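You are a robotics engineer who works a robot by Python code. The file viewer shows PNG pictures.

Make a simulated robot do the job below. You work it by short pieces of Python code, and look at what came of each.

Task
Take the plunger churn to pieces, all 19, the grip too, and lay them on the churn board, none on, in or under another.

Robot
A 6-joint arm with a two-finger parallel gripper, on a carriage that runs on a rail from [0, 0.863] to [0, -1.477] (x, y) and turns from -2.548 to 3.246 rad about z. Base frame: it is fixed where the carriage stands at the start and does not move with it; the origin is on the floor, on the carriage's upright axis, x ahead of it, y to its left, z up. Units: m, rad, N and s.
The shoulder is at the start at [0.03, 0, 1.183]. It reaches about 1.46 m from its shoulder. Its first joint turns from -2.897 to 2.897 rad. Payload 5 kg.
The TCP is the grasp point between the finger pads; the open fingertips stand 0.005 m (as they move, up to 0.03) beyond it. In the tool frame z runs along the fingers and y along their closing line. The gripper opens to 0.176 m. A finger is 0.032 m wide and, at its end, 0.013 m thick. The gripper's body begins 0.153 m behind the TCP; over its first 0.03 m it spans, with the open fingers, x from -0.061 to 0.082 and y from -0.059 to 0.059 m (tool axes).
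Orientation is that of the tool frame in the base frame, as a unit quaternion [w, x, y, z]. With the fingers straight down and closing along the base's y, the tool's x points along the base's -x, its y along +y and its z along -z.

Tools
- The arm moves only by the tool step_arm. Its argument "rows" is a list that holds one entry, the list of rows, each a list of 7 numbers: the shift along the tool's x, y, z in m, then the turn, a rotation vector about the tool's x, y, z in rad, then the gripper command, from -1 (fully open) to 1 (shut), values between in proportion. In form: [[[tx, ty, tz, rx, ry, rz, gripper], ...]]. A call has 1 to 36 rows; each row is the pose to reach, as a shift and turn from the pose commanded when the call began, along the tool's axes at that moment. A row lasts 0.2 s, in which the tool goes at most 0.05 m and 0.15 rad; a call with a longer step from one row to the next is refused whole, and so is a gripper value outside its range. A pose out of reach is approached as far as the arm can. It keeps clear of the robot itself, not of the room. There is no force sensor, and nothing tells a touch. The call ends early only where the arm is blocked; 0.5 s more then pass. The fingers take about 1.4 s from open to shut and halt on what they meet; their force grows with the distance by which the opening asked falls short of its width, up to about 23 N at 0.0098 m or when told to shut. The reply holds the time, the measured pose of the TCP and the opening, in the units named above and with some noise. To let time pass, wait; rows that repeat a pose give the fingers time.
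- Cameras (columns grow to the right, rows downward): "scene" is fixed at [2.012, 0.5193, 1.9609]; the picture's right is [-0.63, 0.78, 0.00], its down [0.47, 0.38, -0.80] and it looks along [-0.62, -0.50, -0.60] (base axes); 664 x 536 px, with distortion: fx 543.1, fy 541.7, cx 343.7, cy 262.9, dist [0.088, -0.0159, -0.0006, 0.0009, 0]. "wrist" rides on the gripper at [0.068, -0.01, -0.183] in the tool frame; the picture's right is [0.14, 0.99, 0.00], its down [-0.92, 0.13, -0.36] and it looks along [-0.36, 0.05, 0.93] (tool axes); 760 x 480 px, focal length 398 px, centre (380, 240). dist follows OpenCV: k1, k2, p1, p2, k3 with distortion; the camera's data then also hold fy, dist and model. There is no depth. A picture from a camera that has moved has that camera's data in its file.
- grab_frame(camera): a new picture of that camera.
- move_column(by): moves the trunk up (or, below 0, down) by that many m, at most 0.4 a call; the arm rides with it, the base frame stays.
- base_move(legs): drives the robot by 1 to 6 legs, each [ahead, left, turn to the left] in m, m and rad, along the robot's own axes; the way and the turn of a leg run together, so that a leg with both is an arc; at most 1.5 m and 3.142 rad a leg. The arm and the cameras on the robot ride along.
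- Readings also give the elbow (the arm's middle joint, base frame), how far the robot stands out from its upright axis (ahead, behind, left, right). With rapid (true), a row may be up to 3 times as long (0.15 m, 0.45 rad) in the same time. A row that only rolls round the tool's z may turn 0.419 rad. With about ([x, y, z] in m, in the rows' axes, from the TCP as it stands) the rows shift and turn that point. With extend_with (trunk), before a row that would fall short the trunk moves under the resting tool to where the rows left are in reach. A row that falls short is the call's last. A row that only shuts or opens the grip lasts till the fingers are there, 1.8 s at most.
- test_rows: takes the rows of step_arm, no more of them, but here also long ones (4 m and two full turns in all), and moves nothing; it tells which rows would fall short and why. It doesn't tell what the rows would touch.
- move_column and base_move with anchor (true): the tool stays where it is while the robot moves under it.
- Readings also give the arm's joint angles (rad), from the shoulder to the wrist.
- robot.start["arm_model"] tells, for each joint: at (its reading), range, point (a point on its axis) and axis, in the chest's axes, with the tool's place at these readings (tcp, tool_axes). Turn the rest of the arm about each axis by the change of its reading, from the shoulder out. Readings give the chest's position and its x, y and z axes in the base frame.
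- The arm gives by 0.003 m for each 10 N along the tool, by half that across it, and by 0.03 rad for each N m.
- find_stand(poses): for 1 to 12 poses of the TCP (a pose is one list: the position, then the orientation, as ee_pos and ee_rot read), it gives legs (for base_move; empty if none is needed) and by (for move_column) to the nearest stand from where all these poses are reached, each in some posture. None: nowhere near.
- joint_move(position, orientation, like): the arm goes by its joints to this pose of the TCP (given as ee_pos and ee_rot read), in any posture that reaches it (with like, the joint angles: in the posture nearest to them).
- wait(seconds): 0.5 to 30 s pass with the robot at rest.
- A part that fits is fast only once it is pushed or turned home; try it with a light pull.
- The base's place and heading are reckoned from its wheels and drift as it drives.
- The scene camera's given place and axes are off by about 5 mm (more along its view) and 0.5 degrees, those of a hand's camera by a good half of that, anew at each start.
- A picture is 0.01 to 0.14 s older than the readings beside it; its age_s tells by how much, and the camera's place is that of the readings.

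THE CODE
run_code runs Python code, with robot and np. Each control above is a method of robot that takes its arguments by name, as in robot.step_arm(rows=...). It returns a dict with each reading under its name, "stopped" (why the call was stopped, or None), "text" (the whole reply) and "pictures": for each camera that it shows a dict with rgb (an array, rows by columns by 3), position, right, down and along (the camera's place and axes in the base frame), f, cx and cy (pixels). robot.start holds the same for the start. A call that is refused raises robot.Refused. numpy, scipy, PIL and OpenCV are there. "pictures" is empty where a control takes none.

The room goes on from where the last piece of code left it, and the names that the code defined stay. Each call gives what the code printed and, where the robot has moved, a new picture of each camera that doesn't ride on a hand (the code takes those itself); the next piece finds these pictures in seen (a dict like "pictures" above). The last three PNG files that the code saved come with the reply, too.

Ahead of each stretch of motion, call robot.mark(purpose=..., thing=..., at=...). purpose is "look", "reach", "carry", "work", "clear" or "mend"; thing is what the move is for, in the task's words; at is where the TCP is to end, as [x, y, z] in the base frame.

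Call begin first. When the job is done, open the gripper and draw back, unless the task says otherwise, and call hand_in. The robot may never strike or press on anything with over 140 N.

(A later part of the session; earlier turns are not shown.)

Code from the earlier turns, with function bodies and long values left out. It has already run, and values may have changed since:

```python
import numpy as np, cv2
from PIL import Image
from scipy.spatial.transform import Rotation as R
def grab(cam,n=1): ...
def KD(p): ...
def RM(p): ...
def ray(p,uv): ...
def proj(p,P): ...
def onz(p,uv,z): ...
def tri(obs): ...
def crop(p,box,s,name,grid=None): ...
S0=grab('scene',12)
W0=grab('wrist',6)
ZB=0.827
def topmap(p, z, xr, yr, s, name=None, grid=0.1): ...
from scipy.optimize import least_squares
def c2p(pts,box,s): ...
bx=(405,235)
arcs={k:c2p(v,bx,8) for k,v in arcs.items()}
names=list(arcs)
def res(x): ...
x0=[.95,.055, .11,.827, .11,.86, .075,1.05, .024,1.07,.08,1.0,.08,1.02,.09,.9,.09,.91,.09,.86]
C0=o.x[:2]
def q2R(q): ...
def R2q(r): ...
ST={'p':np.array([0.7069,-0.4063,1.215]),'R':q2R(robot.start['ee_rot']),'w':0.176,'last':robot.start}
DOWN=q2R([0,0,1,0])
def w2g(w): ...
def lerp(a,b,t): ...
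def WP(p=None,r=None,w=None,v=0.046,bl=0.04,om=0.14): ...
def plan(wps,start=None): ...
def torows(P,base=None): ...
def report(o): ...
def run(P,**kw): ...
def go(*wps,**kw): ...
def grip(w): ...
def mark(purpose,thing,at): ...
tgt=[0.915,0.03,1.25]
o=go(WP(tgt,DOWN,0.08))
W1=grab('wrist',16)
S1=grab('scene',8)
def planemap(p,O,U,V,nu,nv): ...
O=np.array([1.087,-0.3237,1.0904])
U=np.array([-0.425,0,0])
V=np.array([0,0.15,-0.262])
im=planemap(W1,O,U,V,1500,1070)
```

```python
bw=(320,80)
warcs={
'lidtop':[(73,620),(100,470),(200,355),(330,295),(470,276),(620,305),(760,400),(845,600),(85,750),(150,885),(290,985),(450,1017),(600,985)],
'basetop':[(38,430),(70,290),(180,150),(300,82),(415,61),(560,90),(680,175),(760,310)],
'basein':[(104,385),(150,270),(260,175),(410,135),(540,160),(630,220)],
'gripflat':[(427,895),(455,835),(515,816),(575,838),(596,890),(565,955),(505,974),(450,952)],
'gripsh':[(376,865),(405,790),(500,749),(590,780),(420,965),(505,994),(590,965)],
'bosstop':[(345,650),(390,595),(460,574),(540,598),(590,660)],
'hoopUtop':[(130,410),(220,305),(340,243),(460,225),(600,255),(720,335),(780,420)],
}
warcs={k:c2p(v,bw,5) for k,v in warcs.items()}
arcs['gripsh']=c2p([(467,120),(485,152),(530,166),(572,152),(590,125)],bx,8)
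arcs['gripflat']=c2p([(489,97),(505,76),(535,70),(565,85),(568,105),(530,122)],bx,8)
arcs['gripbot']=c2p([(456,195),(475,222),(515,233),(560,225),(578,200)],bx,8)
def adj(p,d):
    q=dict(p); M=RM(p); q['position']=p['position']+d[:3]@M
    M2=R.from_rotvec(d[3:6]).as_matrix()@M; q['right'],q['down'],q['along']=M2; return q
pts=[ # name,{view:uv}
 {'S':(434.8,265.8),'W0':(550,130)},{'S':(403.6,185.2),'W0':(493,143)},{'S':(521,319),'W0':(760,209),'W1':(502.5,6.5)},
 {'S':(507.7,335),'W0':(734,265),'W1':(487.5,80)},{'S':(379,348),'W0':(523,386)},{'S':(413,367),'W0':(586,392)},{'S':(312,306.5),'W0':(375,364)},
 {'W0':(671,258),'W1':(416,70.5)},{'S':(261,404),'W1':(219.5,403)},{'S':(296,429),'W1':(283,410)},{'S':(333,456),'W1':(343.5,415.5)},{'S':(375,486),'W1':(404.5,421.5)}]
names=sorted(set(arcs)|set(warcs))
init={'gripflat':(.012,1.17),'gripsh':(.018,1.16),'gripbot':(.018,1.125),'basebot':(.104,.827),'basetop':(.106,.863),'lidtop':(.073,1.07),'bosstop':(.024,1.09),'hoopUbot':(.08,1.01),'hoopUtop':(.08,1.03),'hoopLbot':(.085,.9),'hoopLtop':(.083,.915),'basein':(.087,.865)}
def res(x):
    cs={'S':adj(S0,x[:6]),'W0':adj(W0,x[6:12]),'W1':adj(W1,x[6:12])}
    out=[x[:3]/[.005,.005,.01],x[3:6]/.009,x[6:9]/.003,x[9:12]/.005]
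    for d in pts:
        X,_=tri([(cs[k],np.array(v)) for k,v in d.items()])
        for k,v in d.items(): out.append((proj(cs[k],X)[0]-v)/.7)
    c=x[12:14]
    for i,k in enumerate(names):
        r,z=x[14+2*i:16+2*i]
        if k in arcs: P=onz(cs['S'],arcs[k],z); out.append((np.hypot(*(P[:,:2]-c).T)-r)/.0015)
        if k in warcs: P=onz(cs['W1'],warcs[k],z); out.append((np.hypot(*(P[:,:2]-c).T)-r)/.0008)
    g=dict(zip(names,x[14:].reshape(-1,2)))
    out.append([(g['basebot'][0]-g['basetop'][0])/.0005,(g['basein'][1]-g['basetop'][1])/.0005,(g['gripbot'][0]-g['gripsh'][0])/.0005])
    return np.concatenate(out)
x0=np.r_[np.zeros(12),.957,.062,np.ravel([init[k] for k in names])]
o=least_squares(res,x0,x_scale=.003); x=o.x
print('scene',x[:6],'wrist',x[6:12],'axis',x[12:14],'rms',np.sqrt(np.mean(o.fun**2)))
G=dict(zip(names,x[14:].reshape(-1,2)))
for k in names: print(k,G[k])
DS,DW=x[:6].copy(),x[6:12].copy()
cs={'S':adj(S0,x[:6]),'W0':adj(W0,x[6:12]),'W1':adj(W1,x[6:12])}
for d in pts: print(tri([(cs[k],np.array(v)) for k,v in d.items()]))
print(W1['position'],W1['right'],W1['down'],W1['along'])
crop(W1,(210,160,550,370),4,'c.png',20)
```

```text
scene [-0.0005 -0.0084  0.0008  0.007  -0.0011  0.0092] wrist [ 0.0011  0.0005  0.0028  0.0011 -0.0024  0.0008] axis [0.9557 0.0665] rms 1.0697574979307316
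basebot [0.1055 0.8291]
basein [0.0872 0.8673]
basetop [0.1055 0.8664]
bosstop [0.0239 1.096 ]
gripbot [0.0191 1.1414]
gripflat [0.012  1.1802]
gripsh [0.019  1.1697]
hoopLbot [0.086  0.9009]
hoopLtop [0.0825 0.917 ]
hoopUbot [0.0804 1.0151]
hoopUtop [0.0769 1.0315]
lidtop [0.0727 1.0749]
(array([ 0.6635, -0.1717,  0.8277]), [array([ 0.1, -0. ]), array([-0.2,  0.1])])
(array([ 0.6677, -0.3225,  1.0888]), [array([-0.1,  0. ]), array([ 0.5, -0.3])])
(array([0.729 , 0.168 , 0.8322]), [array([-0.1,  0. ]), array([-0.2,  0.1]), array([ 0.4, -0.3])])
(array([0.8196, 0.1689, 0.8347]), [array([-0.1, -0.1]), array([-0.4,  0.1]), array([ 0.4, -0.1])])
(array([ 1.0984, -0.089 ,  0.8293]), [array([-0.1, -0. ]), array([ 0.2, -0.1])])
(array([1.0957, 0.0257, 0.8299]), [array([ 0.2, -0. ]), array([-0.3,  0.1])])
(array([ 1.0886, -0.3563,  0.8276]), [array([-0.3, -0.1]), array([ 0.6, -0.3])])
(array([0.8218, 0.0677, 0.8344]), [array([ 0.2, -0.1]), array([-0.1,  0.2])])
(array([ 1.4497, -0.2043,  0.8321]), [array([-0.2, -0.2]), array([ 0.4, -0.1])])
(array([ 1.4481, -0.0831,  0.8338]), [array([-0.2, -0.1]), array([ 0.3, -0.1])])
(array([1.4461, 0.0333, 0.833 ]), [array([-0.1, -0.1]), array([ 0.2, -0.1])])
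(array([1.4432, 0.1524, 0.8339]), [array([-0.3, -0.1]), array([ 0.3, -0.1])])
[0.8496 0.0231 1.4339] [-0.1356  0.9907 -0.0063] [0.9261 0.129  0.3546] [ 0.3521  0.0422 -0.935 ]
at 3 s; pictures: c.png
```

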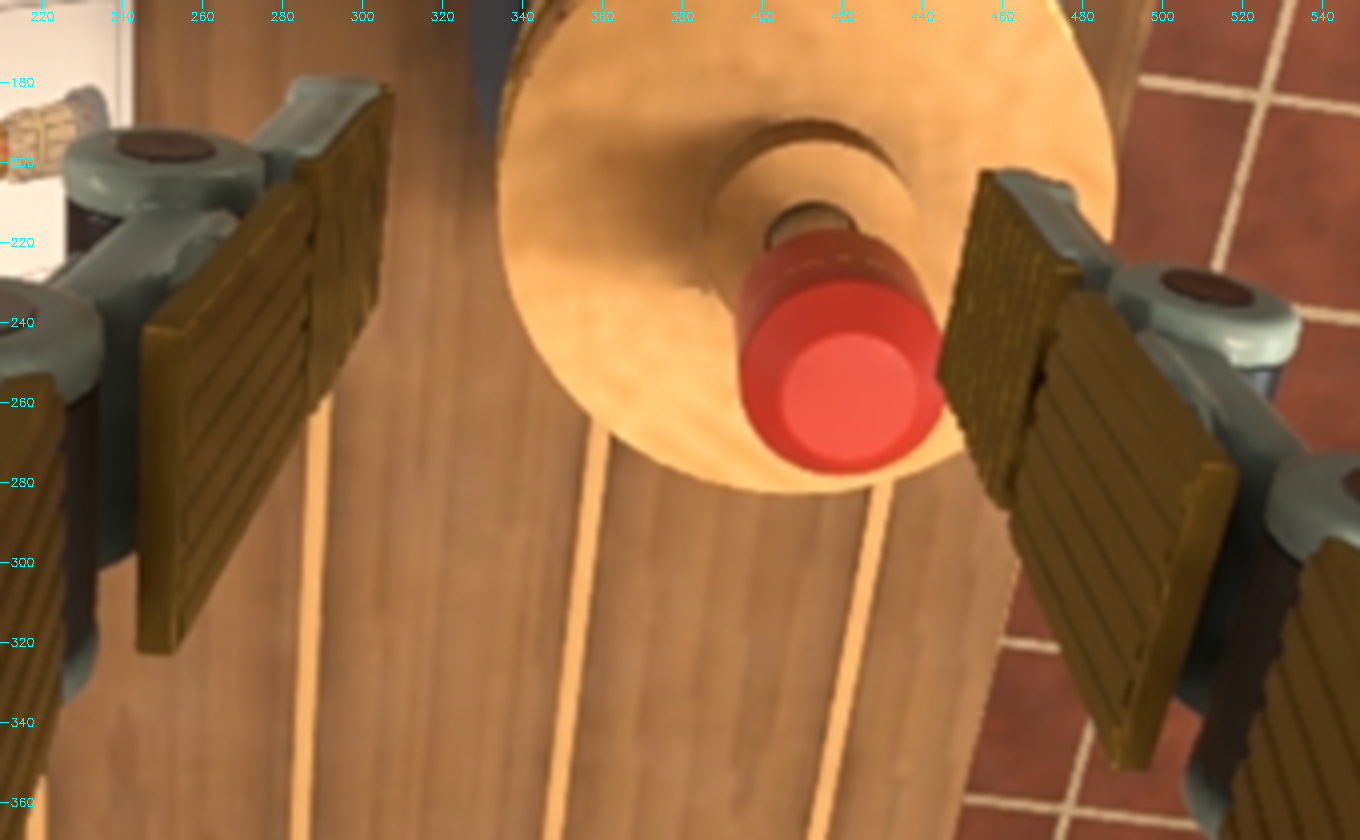

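```python
def toolcam(p,pos,rot):
    q=dict(p); q['position']=rot.inv().apply(p['position']-pos)
    for k in ['right','down','along']: q[k]=rot.inv().apply(p[k])
    return q
TC=toolcam(robot.grab_frame(camera='wrist')['pictures']['wrist'],np.array(ST['last']['ee_pos']),q2R(ST['last']['ee_rot']))
print({k:v for k,v in TC.items() if k!='rgb'})
print({k:v for k,v in toolcam(W0,np.array(robot.start['ee_pos']),DOWN).items() if k!='rgb'})
TC=toolcam(W0,np.array(robot.start['ee_pos']),DOWN)
def onplane(p,uv,n,d):
    r=ray(p,uv); n=np.array(n,float); t=(d-p['position']@n)/(r@n); return p['position']+r*t[:,None]
Lp=[(307,183),(303.5,234),(288,204),(287,262),(254,243),(253,322)]
Rp=[(455,202.5),(443.5,254),(475,227),(461,286),(510,276),(488,351)]
for c in (TC,adj(TC,DW)):
    print(onplane(c,Lp,[0,1,0],-.04)); print(onplane(c,Rp,[0,1,0],.04))
print('open'); c=adj(TC,DW)
print(onplane(c,[(201,180),(201,240),(153,205),(157,273),(53,252),(63,346)],[0,1,0],-.088))
print(onplane(c,[(557,229),(540,281),(602,265),(580,324),(690,338),(649,411)],[0,1,0],.088))
r=robot.grab_frame(camera='wrist'); print(r['text'],r['taken'])
```

```text
{'position': array([ 0.0679, -0.0091, -0.1831]), 'right': array([ 0.1395,  0.9902, -0.0002]), 'down': array([-0.922 ,  0.1298, -0.3649]), 'along': array([-0.3612,  0.0511,  0.9311]), 'f': 398.2, 'cx': 380.0, 'cy': 240.0, 'age_s': 0.034}
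{'position': array([ 0.0674, -0.0092, -0.1836]), 'right': array([ 0.1403,  0.9901, -0.0005]), 'down': array([-0.9234,  0.1306, -0.3609]), 'along': array([-0.3573,  0.0511,  0.9326]), 'f': 398.2, 'cx': 380.0, 'cy': 240.0, 'age_s': 0.046}
[[ 0.0156 -0.04    0.0197]
 [-0.0134 -0.04    0.0212]
 [ 0.0176 -0.04   -0.0267]
 [-0.0112 -0.04   -0.021 ]
 [ 0.0192 -0.04   -0.0739]
 [-0.0093 -0.04   -0.0724]]
[[ 0.0141  0.04    0.0275]
 [-0.0172  0.04    0.0283]
 [ 0.0164  0.04   -0.0195]
 [-0.0127  0.04   -0.0198]
 [ 0.0171  0.04   -0.069 ]
 [-0.0123  0.04   -0.0687]]
[[ 0.0109 -0.04    0.0343]
 [-0.02   -0.04    0.0362]
 [ 0.0133 -0.04   -0.0154]
 [-0.0173 -0.04   -0.0091]
 [ 0.0152 -0.04   -0.0657]
 [-0.015  -0.04   -0.0639]]
[[ 0.0147  0.04    0.0219]
 [-0.0154  0.04    0.0224]
 [ 0.0167  0.04   -0.023 ]
 [-0.0112  0.04   -0.0235]
 [ 0.0174  0.04   -0.0705]
 [-0.0109  0.04   -0.0703]]
open
[[ 0.011  -0.088   0.0113]
 [-0.0203 -0.088   0.0098]
 [ 0.0112 -0.088  -0.0331]
 [-0.018  -0.088  -0.0334]
 [ 0.0128 -0.088  -0.0833]
 [-0.016  -0.088  -0.0853]]
[[ 0.0133  0.088   0.0029]
 [-0.0156  0.088   0.0032]
 [ 0.0134  0.088  -0.0393]
 [-0.0137  0.088  -0.0396]
 [ 0.0129  0.088  -0.0871]
 [-0.015   0.088  -0.0858]]
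taken
at 3 s; pictures: none, as the robot has not moved
```

```python
def fitc(p,uv,z):
    P=onz(p,uv,z)[:,:2]; o=least_squares(lambda x:np.hypot(*(P-x[:2]).T)-x[2],np.r_[P.mean(0),.02]); return o.x
DWh=DW*0.5
print(fitc(adj(W1,DWh),warcs['gripsh'],1.17),fitc(adj(W1,DWh),warcs['lidtop'],1.075))
k=fitc(adj(W1,DWh),warcs['gripsh'],1.17)[:2]
mark('reach','the grip',[*k,1.168])
go(WP([*k,1.225],bl=.03),WP([*k,1.168],v=.035))
grip(0.0)
W2=grab('wrist',4)
mark('work','the grip',[*k,1.2])
go(WP([*k,1.20],v=.012))
W3=grab('wrist',4); S3=grab('scene',4)
crop(S3,(405,195,525,380),6,'b.png',20)
Image.fromarray(np.vstack([W2['rgb'],W3['rgb']])).save('w.png')
```

```text
[0.9562 0.0662 0.0189] [0.9546 0.0647 0.0727]
t 4.2 pos [0.9557, 0.0664, 1.1681] err [-0.0005  0.0002  0.0001] roterr [-0.002  0.008 -0.004] w 0.0801 q [-0.072, 0.749, 0.0, 1.19, 0.0, 1.21, 0.075] trunk [-0.15, 0.2] stopped None
t 5.2 pos [0.9562, 0.0659, 1.1678] err [-0.     -0.0003 -0.0002] roterr [ 0.004  0.002 -0.004] w 0.0365 q [-0.07, 0.747, 0.0, 1.196, 0.003, 1.201, 0.072] trunk [-0.15, 0.2] stopped None
t 6.3 pos [0.9572, 0.0666, 1.2003] err [0.001  0.0004 0.0003] roterr [ 0.004  0.002 -0.004] w 0.0365 q [-0.07, 0.735, 0.0, 1.15, 0.005, 1.258, 0.072] trunk [-0.15, 0.2] stopped None
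at 6 s; pictures: scene, b.png, w.png
```

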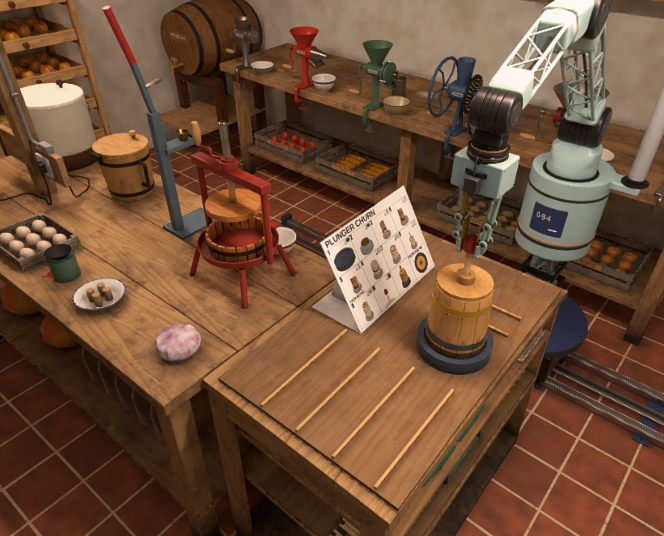

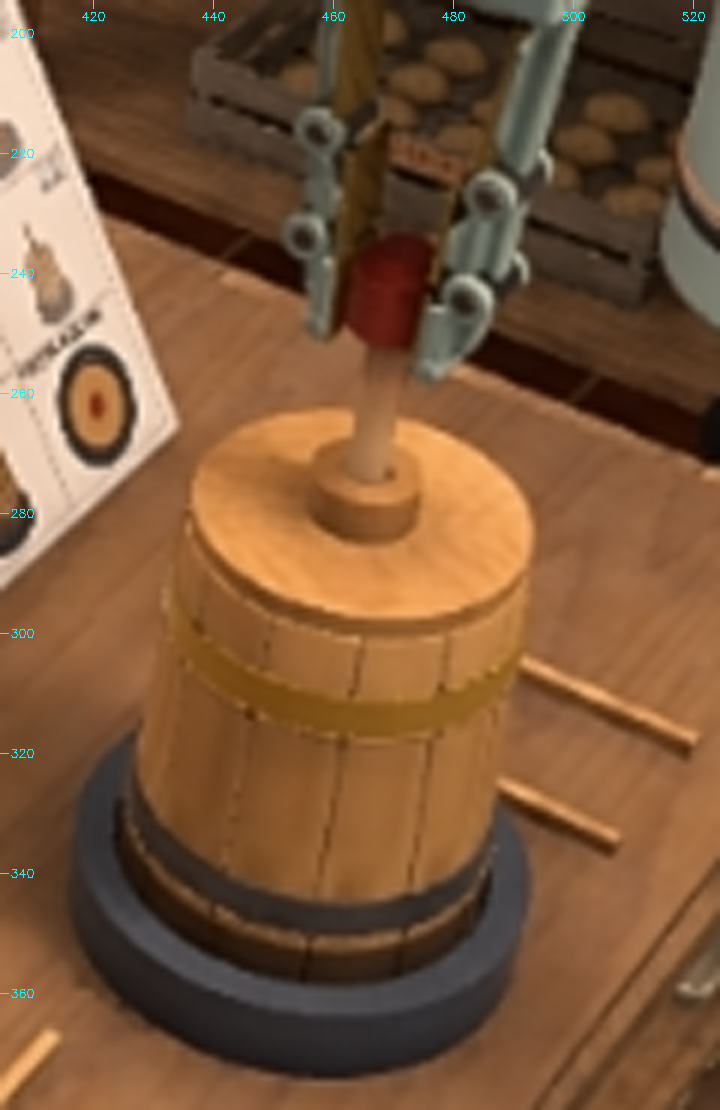

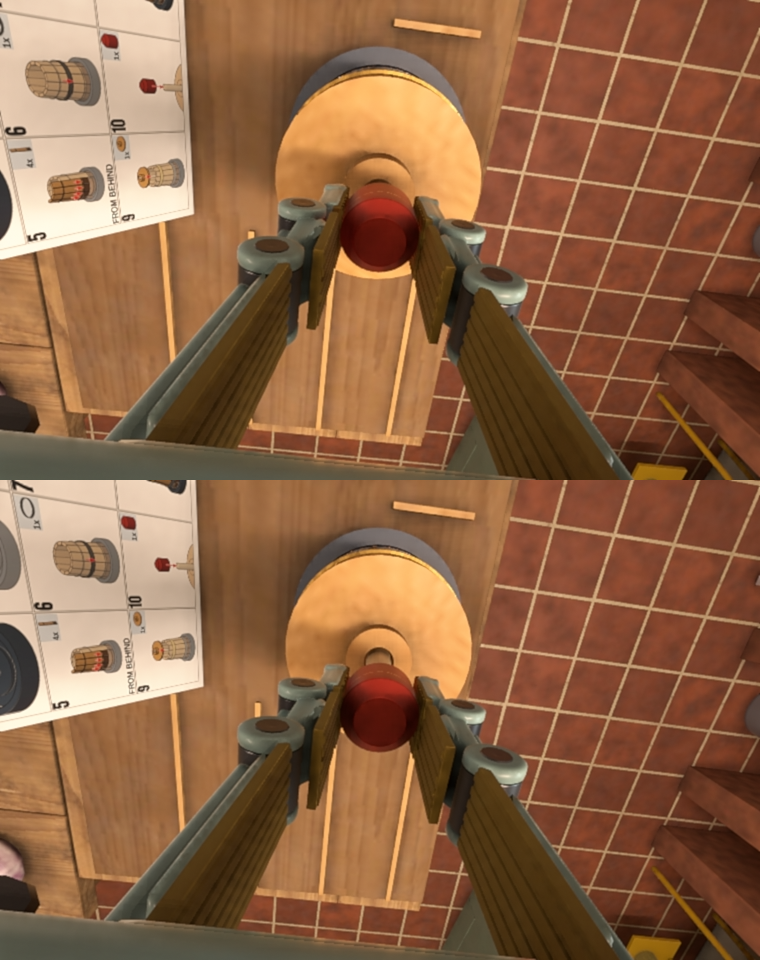

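```python
mark('work','the grip',[*k,1.23])
go(WP([*k,1.23],v=.02))
W4=grab('wrist',4); S4=grab('scene',6)
crop(S4,(425,195,515,310),8,'b.png',10)
```

```text
t 7.5 pos [0.9571, 0.0671, 1.2297] err [ 0.0009  0.0009 -0.0003] roterr [ 0.004  0.    -0.004] w 0.0365 q [-0.07, 0.723, 0.0, 1.108, 0.003, 1.311, 0.072] trunk [-0.15, 0.2] stopped None
at 7 s; pictures: scene, b.png
```

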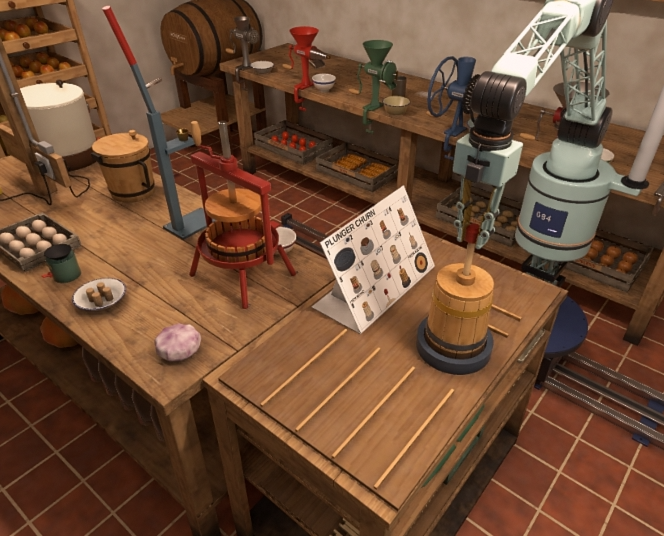

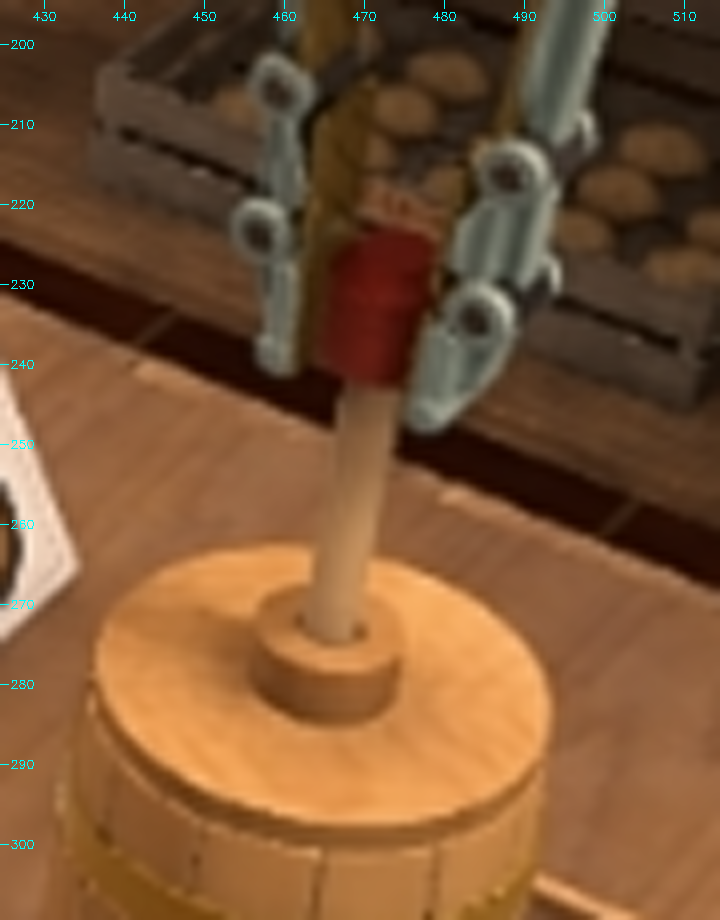

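```python
W4=grab('wrist',16)
O2=O+U*0.2+V*0.62
ims=[planemap(p,O2,U*0.55,V*0.38,1100,540) for p in (W1,W2,W3,W4)]
Image.fromarray(np.vstack([np.hstack([i[:,:700] for i in ims[:2]]),np.hstack([i[:,:700] for i in ims[2:]])])).save('a.png')
crop(W4,(0,0,760,480),2,'w.png',40)
```

```text
at 7 s; pictures: a.png, w.png
```

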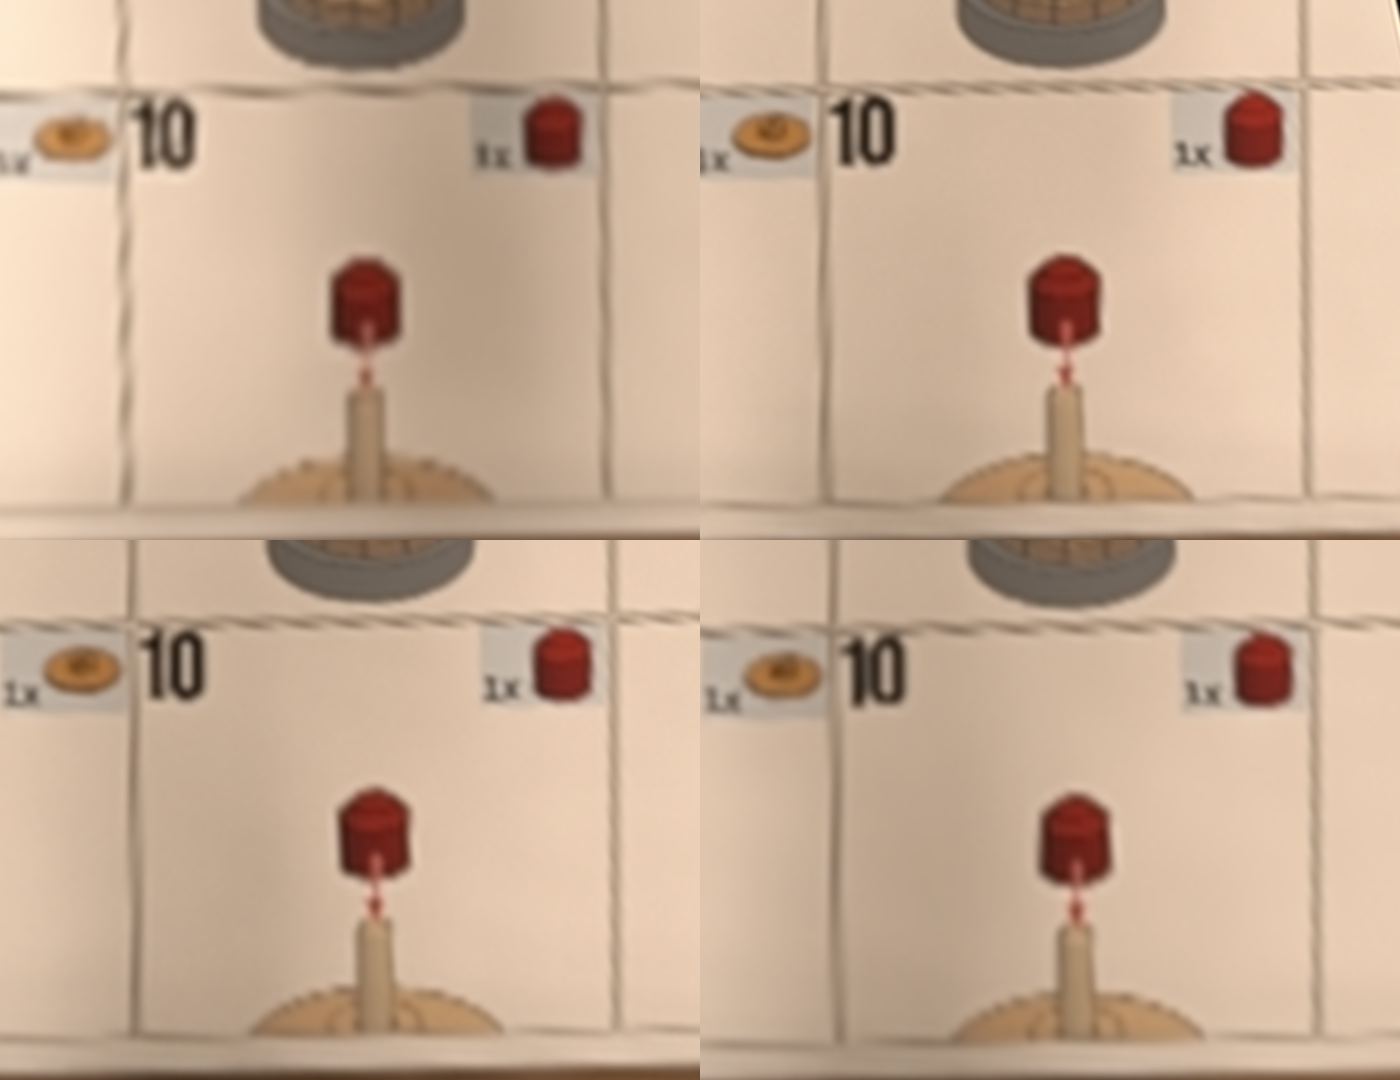

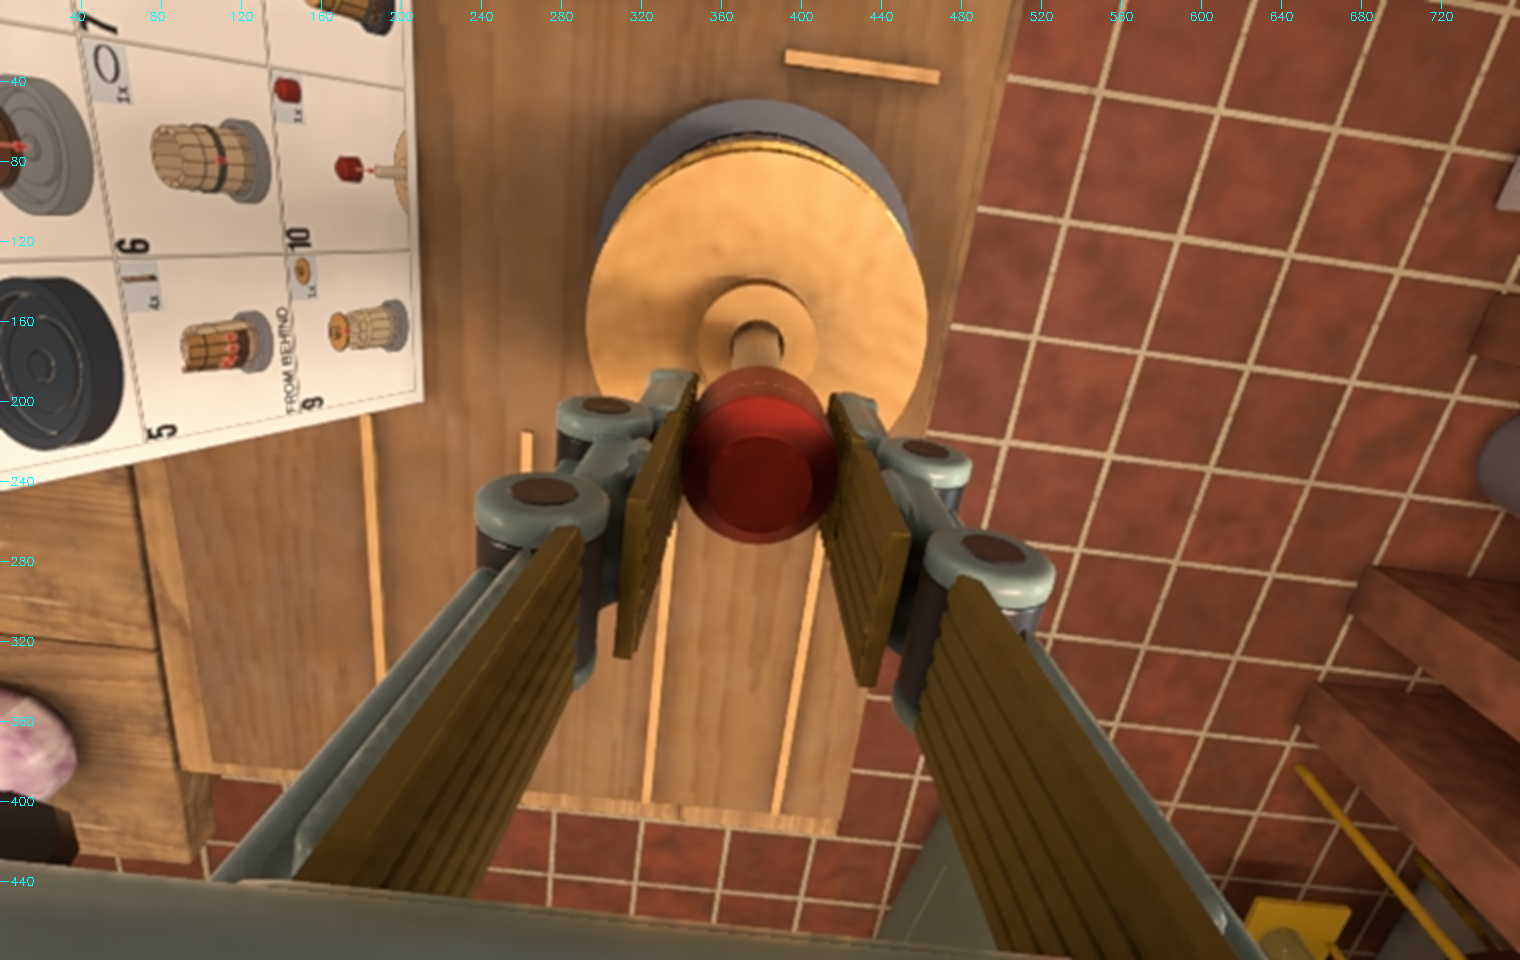

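```python
mark('work','the grip',[*k,1.365])
go(WP([*k,1.31],v=.03,bl=.01),WP([*k,1.365],v=.008))
W5=grab('wrist',4); S5=grab('scene',6)
crop(S5,(405,150,535,380),5,'b.png',20)
crop(W5,(200,0,560,300),3,'w.png',40)
```

```text
t 9.9 pos [0.9589, 0.0655, 1.3656] err [ 0.0027 -0.0007  0.0006] roterr [ 0.004  0.    -0.004] w 0.0365 q [-0.07, 0.717, 0.0, 0.833, 0.003, 1.592, 0.073] trunk [-0.15, 0.2] stopped None
at 10 s; pictures: scene, b.png, w.png
```

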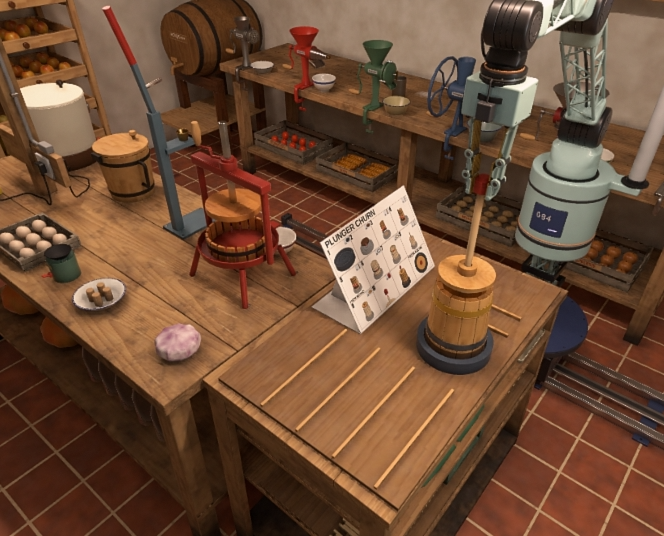

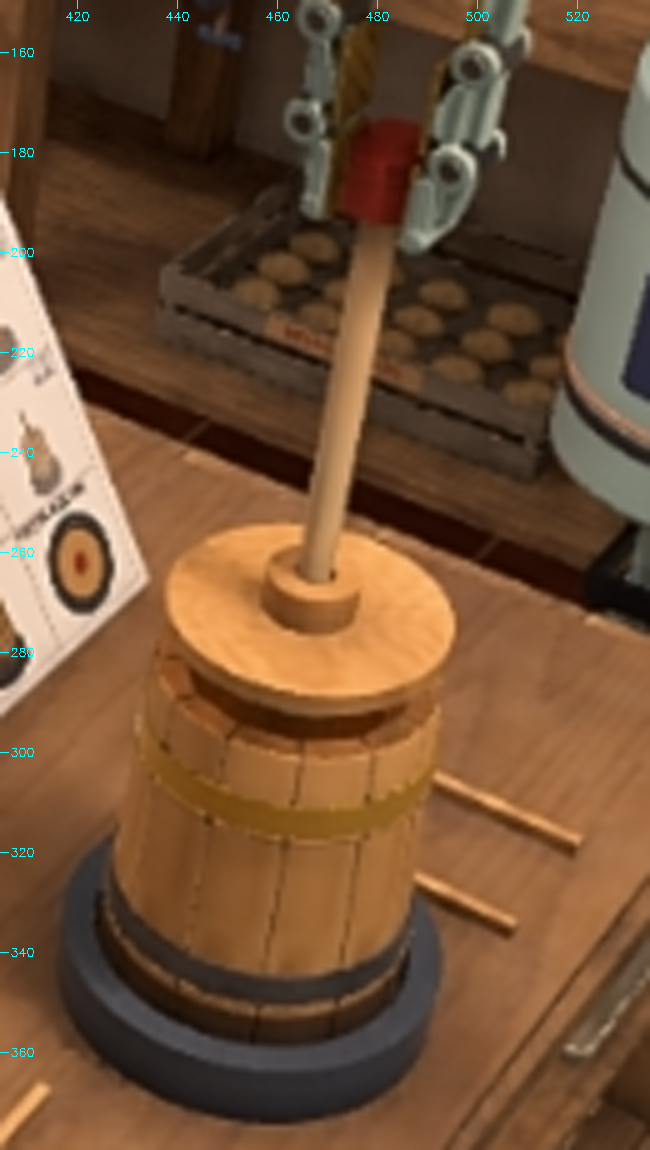

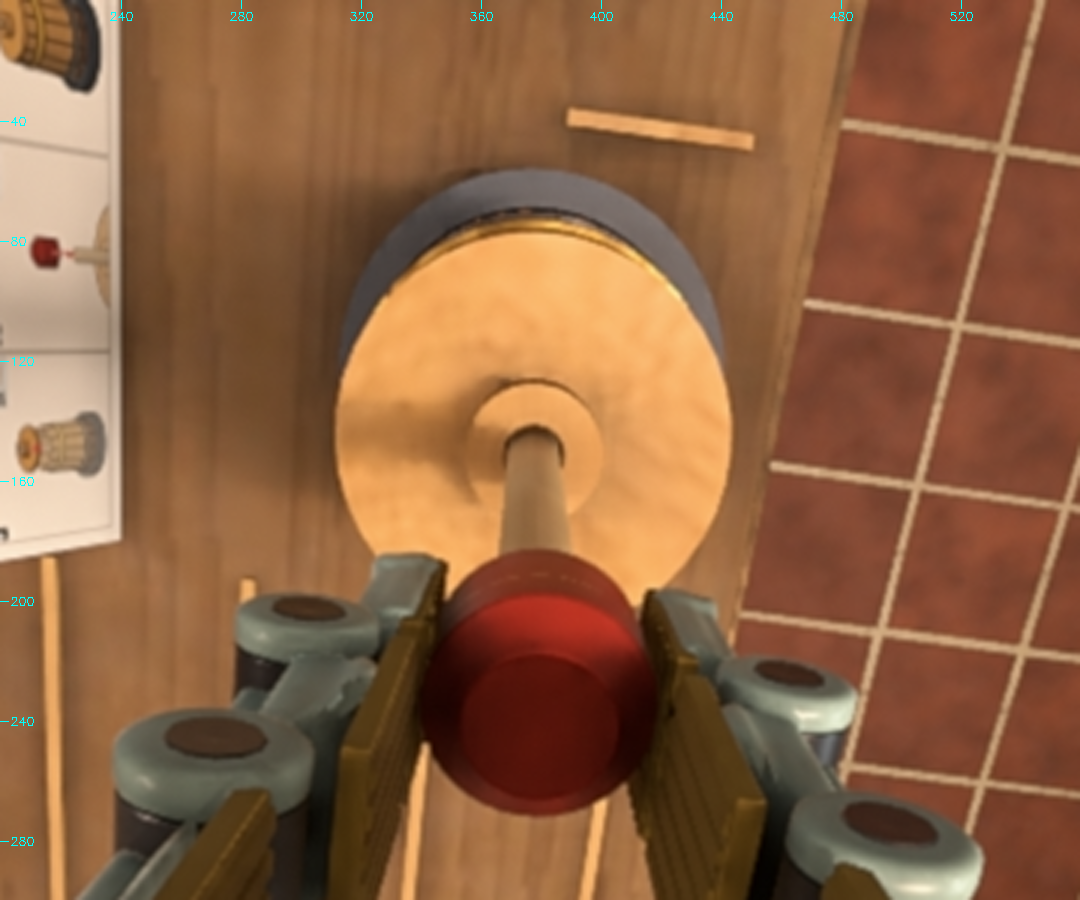

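```python
AM=robot.start['arm_model']; JI=[0,1,3,4,5,6]
JA=np.array(AM['at'])[JI]; JP=np.array(AM['point'])[JI]; JX=np.array(AM['axis'])[JI]; JX/=np.linalg.norm(JX,axis=1)[:,None]; JR=np.array(AM['range'])[JI]
T0p=np.array(AM['tcp']); T0R=R.from_matrix(np.array(AM['tool_axes']).T).as_matrix()
def rodr(a,t):
    K=np.array([[0,-a[2],a[1]],[a[2],0,-a[0]],[-a[1],a[0],0]]); return np.eye(3)+np.sin(t)*K+(1-np.cos(t))*K@K
def fk(q,chest):
    M=np.eye(3);t=np.array(chest,float);pts=[];ax=[]
    for i in range(6):
        pts.append(M@JP[i]+t);ax.append(M@JX[i])
        Ri=rodr(JX[i],q[i]-JA[i]); t=t+M@(JP[i]-Ri@JP[i]); M=M@Ri
    return M@T0p+t,M@T0R,np.array(pts),np.array(ax)
def ik(p,r,q0,chest,it=60):
    q=np.array(q0,float);Rm=r.as_matrix()
    for _ in range(it):
        x,M,pts,ax=fk(q,chest); e=np.r_[p-x,0.3*R.from_matrix(Rm@M.T).as_rotvec()]
        if np.abs(e).max()<2e-5: break
        J=np.vstack([np.cross(ax,x-pts).T,0.3*ax.T]); d=J.T@np.linalg.solve(J@J.T+1e-5*np.eye(6),e)
        q=q+d*min(1,0.3/np.abs(d).max()); q[2]=max(q[2],0.17)
    return q,np.abs(e).max()
def qnow(): return np.array(ST['last']['joint angles'])[JI]
def chestnow(): return np.array(ST['last']['chest position'])
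print(fk(qnow(),chestnow())[0],ST['last']['ee_pos'])
def tipz(w): # fingertip beyond the TCP
    return float(np.interp(w,[0,.04,.08,.12,.15,.176],[.029,.028,.025,.019,.0125,.005]))
def boxpts(x,y,z,n=(3,3,3)):
    return np.array([[a,b,c] for a in np.linspace(*x,n[0]) for b in np.linspace(*y,n[1]) for c in np.linspace(*z,n[2])])
def handpts(w):
    t=tipz(w);h=w/2;F=[]
    for s in(-1,1):
        F.append(boxpts((-.016,.016),(s*h,s*(h+.013)),(t,t-.03),(3,2,4)))
        F.append(boxpts((-.02,.02),(s*(h+.004),s*(h+.03)),(t-.04,t-.06),(3,2,2)))
        F.append(boxpts((-.02,.02),(s*(h+.002),s*(h+.032)),(t-.085,t-.11),(3,2,2)))
        for u in(.35,.7): F.append(boxpts((-.018,.018),(s*((h+.005)*(1-u)+.03*u),s*((h+.028)*(1-u)+.055*u)),((t-.1)*(1-u)-.16*u,)*2,(2,2,1)))
    B=[boxpts((-.043,.043),(-.062,.062),(-.153,-.24),(4,5,4)),boxpts((-.063,-.04),(-.02,.02),(-.16,-.21)),boxpts((.04,.088),(-.035,.02),(-.165,-.22))]
    a=np.linspace(0,2*np.pi,12,endpoint=False)
    for z in(-.26,-.29): B.append(np.c_[.05*np.cos(a),.05*np.sin(a),z+0*a])
    return np.vstack(F),np.vstack(B)
Sx=adj(S5,DS); im=S5['rgb'].copy(); s=5; box=(430,0,560,220)
im=cv2.resize(im[box[1]:box[3],box[0]:box[2]],None,fx=s,fy=s,interpolation=cv2.INTER_CUBIC)
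pe=np.array(ST['last']['ee_pos']);Re=q2R(ST['last']['ee_rot'])
for P,c in zip(handpts(.0365),[(0,255,255),(255,0,255)]):
    for u in proj(Sx,pe+Re.apply(P)): cv2.circle(im,tuple(((u+.5-box[:2])*s).astype(int)),1,c,-1)
Image.fromarray(im).save('a.png')
lw=c2p([(336,420),(360,320),(440,252),(535,234),(640,260),(715,345),(732,440),(705,545),(360,530)],(200,0),3)
for z in(1.095,1.10,1.105): print(z,fitc(adj(W5,DWh),lw,z))
ls=c2p([(166,595),(200,550),(290,522),(400,550),(455,625),(420,682),(320,704),(220,672)],(405,150),5)
for z in(1.095,1.10,1.105): print(z,fitc(Sx,ls,z))
crop(S0,(280,335,420,470),8,'b.png',10)
crop(W2,(380,5,500,50),10,'c.png',10)
```

```text
[0.9585 0.0655 1.3645] [0.9589, 0.0655, 1.3656]
1.095 [0.9553 0.0661 0.0745]
1.1 [0.9546 0.066  0.0737]
1.105 [0.9538 0.0659 0.0729]
1.095 [0.9466 0.0648 0.0741]
1.1 [0.9527 0.0674 0.0737]
1.105 [0.9588 0.07   0.0732]
at 10 s; pictures: a.png, b.png, c.png
```

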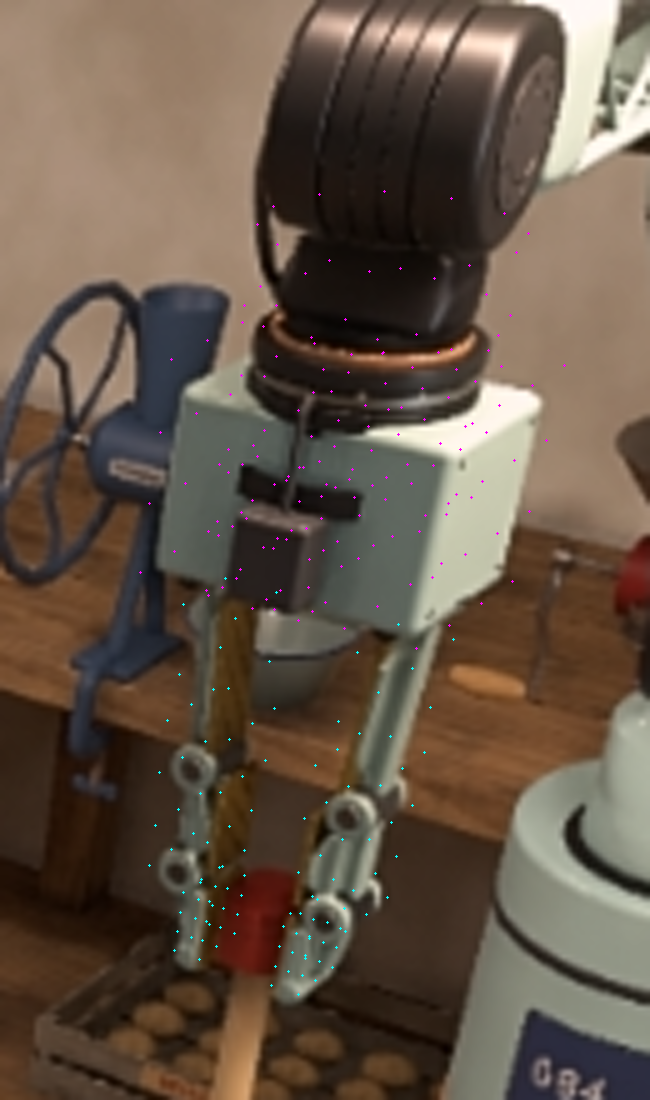

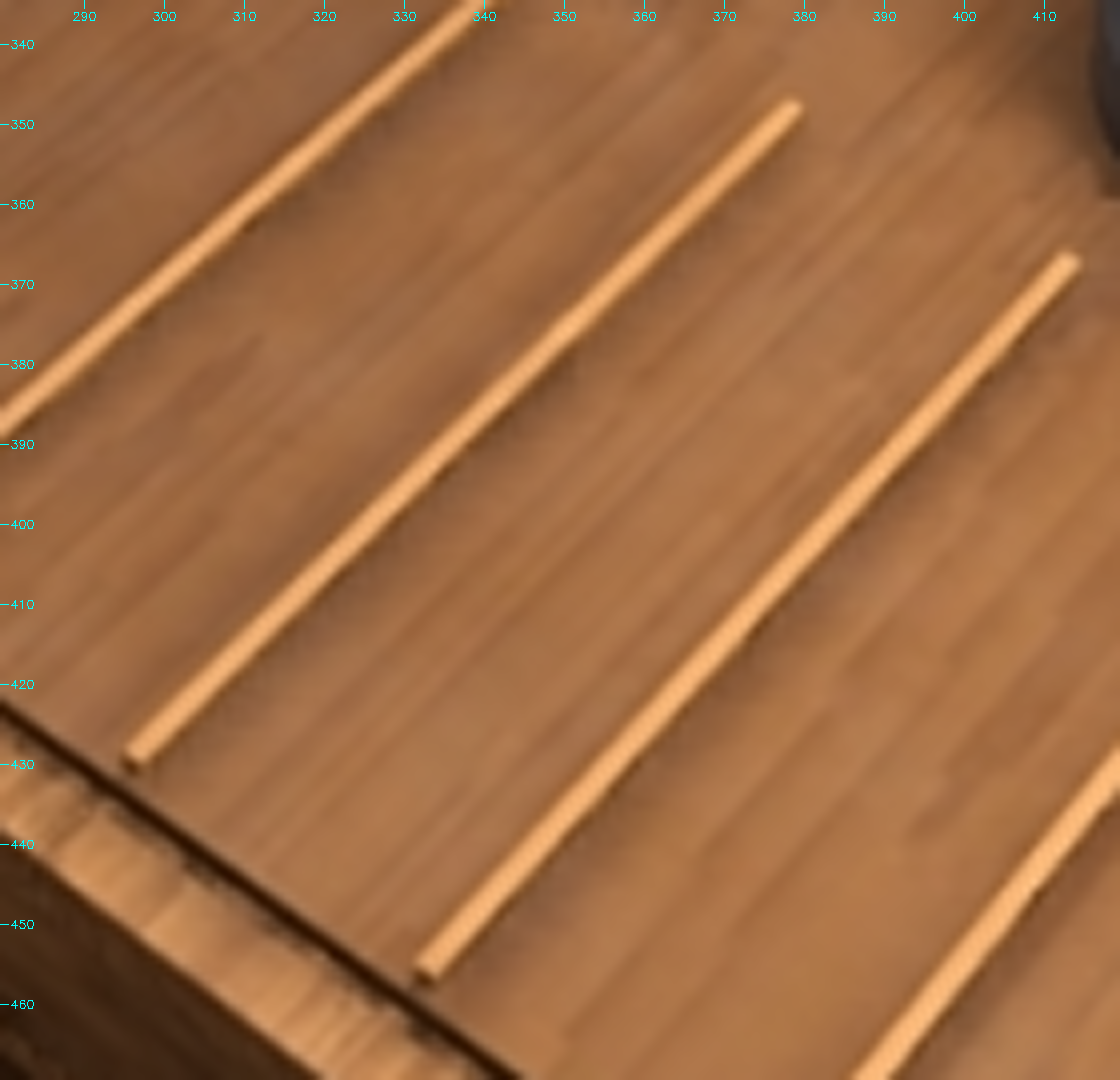

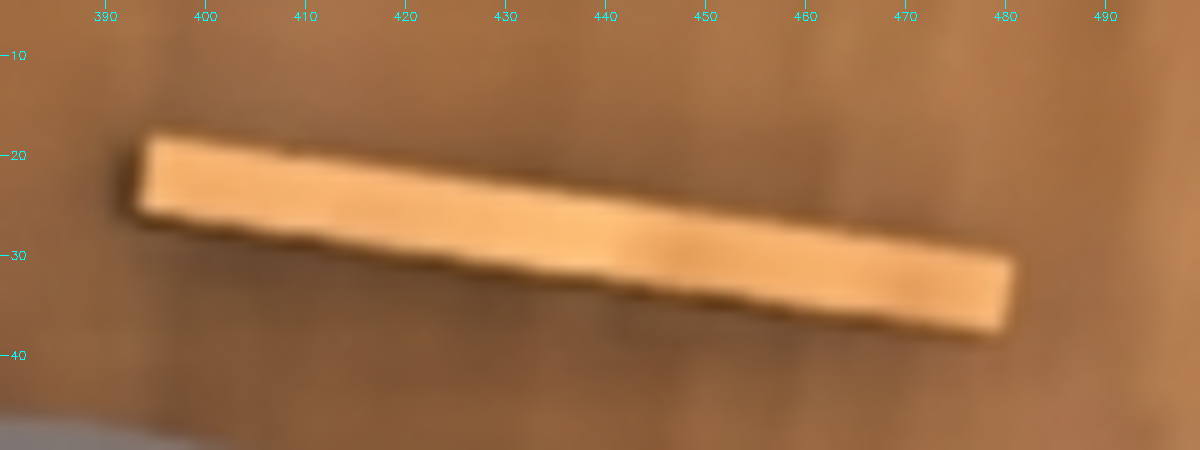

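```python
ZB=0.828; CH=np.array([0.955,0.066])
def handpts(w):
    t=tipz(w);h=w/2;F=[]
    for s in(-1,1):
        F.append(boxpts((-.016,.016),(s*h,s*(h+.013)),(t,t-.03),(3,2,4)))
        F.append(boxpts((-.02,.02),(s*(h+.004),s*(h+.026)),(t-.04,t-.06),(3,2,2)))
        F.append(boxpts((-.02,.02),(s*(h+.002),s*(h+.028)),(t-.085,t-.11),(3,2,2)))
        for u in(.35,.7): F.append(boxpts((-.018,.018),(s*((h+.005)*(1-u)+.03*u),s*((h+.028)*(1-u)+.055*u)),((t-.1)*(1-u)-.16*u,)*2,(2,2,1)))
    B=[boxpts((-.052,.052),(-.061,.061),(-.15,-.23),(4,5,4)),boxpts((-.063,-.04),(-.02,.02),(-.153,-.2)),boxpts((.04,.088),(-.035,.02),(-.165,-.22))]
    a=np.linspace(0,2*np.pi,12,endpoint=False)
    for z in(-.255,-.28): B.append(np.c_[.05*np.cos(a),.05*np.sin(a),z+0*a])
    return np.vstack(F),np.vstack(B)
def d_box(P,lo,hi):
    d=np.maximum(np.array(lo)-P,P-np.array(hi)); return np.linalg.norm(np.maximum(d,0),axis=1)+np.minimum(d.max(1),0)
def d_table(P): return d_box(P,[.48,-1.8,0],[1.49,.228,ZB])
def d_card(P):
    v=np.array([0,-.497,.868]); n=np.array([0,.868,.497]); Q=P-np.array([0,-.172,ZB])
    return d_box(np.c_[P[:,0],Q@v,Q@n],[.662,0,-.06],[1.089,.303,0])
def d_cyl(P,c,r,z0,z1):
    d=np.c_[np.hypot(P[:,0]-c[0],P[:,1]-c[1])-r,np.maximum(z0-P[:,2],P[:,2]-z1)]; return np.linalg.norm(np.maximum(d,0),axis=1)+np.minimum(d.max(1),0)
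def d_base(P): return d_cyl(P,CH,.106,ZB,.867)
def d_barrel(P): return d_cyl(P,CH,np.interp(P[:,2],[.86,1.067],[.087,.075]),ZB,1.067)
OBS={'table':d_table,'card':d_card,'base':d_base,'barrel':d_barrel}
def check(P,chest=None,q0=None,held=None,obs=None,verbose=True):
    chest=chestnow() if chest is None else chest; q=qnow() if q0 is None else np.array(q0); obs=obs or OBS
    Q=[q];worst=0;mins={}
    for i,(p,r,w) in enumerate(P):
        q,e=ik(p,r,q,chest);Q.append(q);worst=max(worst,e)
        F,B=handpts(w);_,_,pts,_=fk(q,chest)
        arm=np.array([pts[4]+(pts[2]-pts[4])*u for u in np.linspace(0,1,8)])
        sets={'fing':(p+r.apply(F),0),'body':(p+r.apply(B),0),'arm':(arm,.07)}
        if held is not None: sets['held']=(p+r.apply(held),0)
        for a,(X,rad) in sets.items():
            for b,f in obs.items():
                d=f(X).min()-rad
                if d<mins.get((a,b),(9,))[0]: mins[(a,b)]=(d,i)
    Q=np.array(Q); lim=np.minimum(Q-JR[:,0],JR[:,1]-Q).min(0)
    if verbose:
        print('rows',len(P),'ikerr %.4f'%worst,'min elbow %.2f'%Q[:,2].min(),'limit margin',lim.round(2),'max dq',np.abs(np.diff(Q,axis=0)).max(0).round(2),'min|q5| %.2f'%np.abs(Q[:,4]).min(),'qend',q.round(2))
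        print('  close:',{a+'-'+b:(round(float(d),3),i) for (a,b),(d,i) in mins.items() if d<.04})
    return Q,mins,worst
def frame(z,y):
    z=np.array(z,float);z/=np.linalg.norm(z);y=np.array(y,float);y-=z*(y@z);y/=np.linalg.norm(y)
    return R.from_matrix(np.c_[np.cross(y,z),y,z])
def ring(r,z,n=24):
    a=np.linspace(0,2*np.pi,n,endpoint=False);return np.c_[r*np.cos(a),r*np.sin(a),z+0*a]
ASM=np.vstack([ring(.073,.263),ring(.073,.271),ring(.055,.30),[[0,0,z] for z in np.linspace(.03,.26,8)]])
def lidpose(Lc,a,y):
    r=frame(-np.array(a,float),y); return np.array(Lc)-r.apply([0,0,.263]),r
p2,r2=lidpose([1.09,-.07,1.165],[-.27,.17,.95],[-.7,.7,0])
p3,r3=lidpose([1.135,-.135,.915],[-.12,.47,.875],[-1,0,0])
PA=plan([WP([*k,1.425],v=.03,bl=.025),WP(p2,r2,bl=.06,v=.035,om=.1),WP(p3,r3,v=.035,om=.1)])
Q,_,_=check(PA,held=ASM)
ch2=np.array([0,.35,1.033]); q2,e=ik(p3,r3,Q[-1],ch2); print(q2,e)
arc=[(*lidpose([1.135,-.12,ZB+.073*np.sin(t)+.008*np.cos(t)],[-.05,np.sin(t),np.cos(t)],[-1,0,0]),0) for t in np.radians(np.linspace(45,98,12))]
Q,_,_=check(arc,chest=ch2,q0=q2,held=ASM)
```

```text
rows 20 ikerr 0.0000 min elbow 0.67 limit margin [2.72 1.05 0.63 2.34 0.3  1.66] max dq [0.01 0.04 0.1  0.04 0.08 0.11] min|q5| 1.33 qend [-0.14  1.01  0.77 -0.52  1.33 -1.34]
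  close: {'held-table': (0.028, 19), 'held-card': (0.023, 19), 'held-barrel': (0.014, 0)}
[ 0.1958  1.2006  0.17   -0.4563  1.6872 -1.9101] 0.08004194827329658
rows 12 ikerr 0.0000 min elbow 0.17 limit margin [2.67 0.52 0.14 1.2  0.32 1.09] max dq [0.15 0.08 0.3  0.33 0.22 0.33] min|q5| 1.43 qend [-0.11  1.54  0.55 -1.66  1.69 -1.07]
  close: {'fing-table': (0.003, 11), 'held-table': (-0.008, 0), 'held-card': (0.027, 0)}
at 10 s; pictures: none, as the robot has not moved
```

```python
mark('carry','the plunger with its lid and grip',p3)
run(PA)
W6=grab('wrist',4); S6=grab('scene',8)
crop(S6,(340,220,470,390),7,'b.png',10)
crop(W6,(0,0,760,480),2,'w.png',40)
```

```text
t 14.5 pos [1.1038, -0.0113, 1.1438] err [ 0.0003  0.0001 -0.0012] roterr [0.0002 0.0048 0.0051] w 0.0365 q [-0.14, 1.018, 0.0, 0.754, -0.515, 1.346, -1.356] trunk [-0.15, 0.2] stopped None
at 15 s; pictures: scene, b.png, w.png
```

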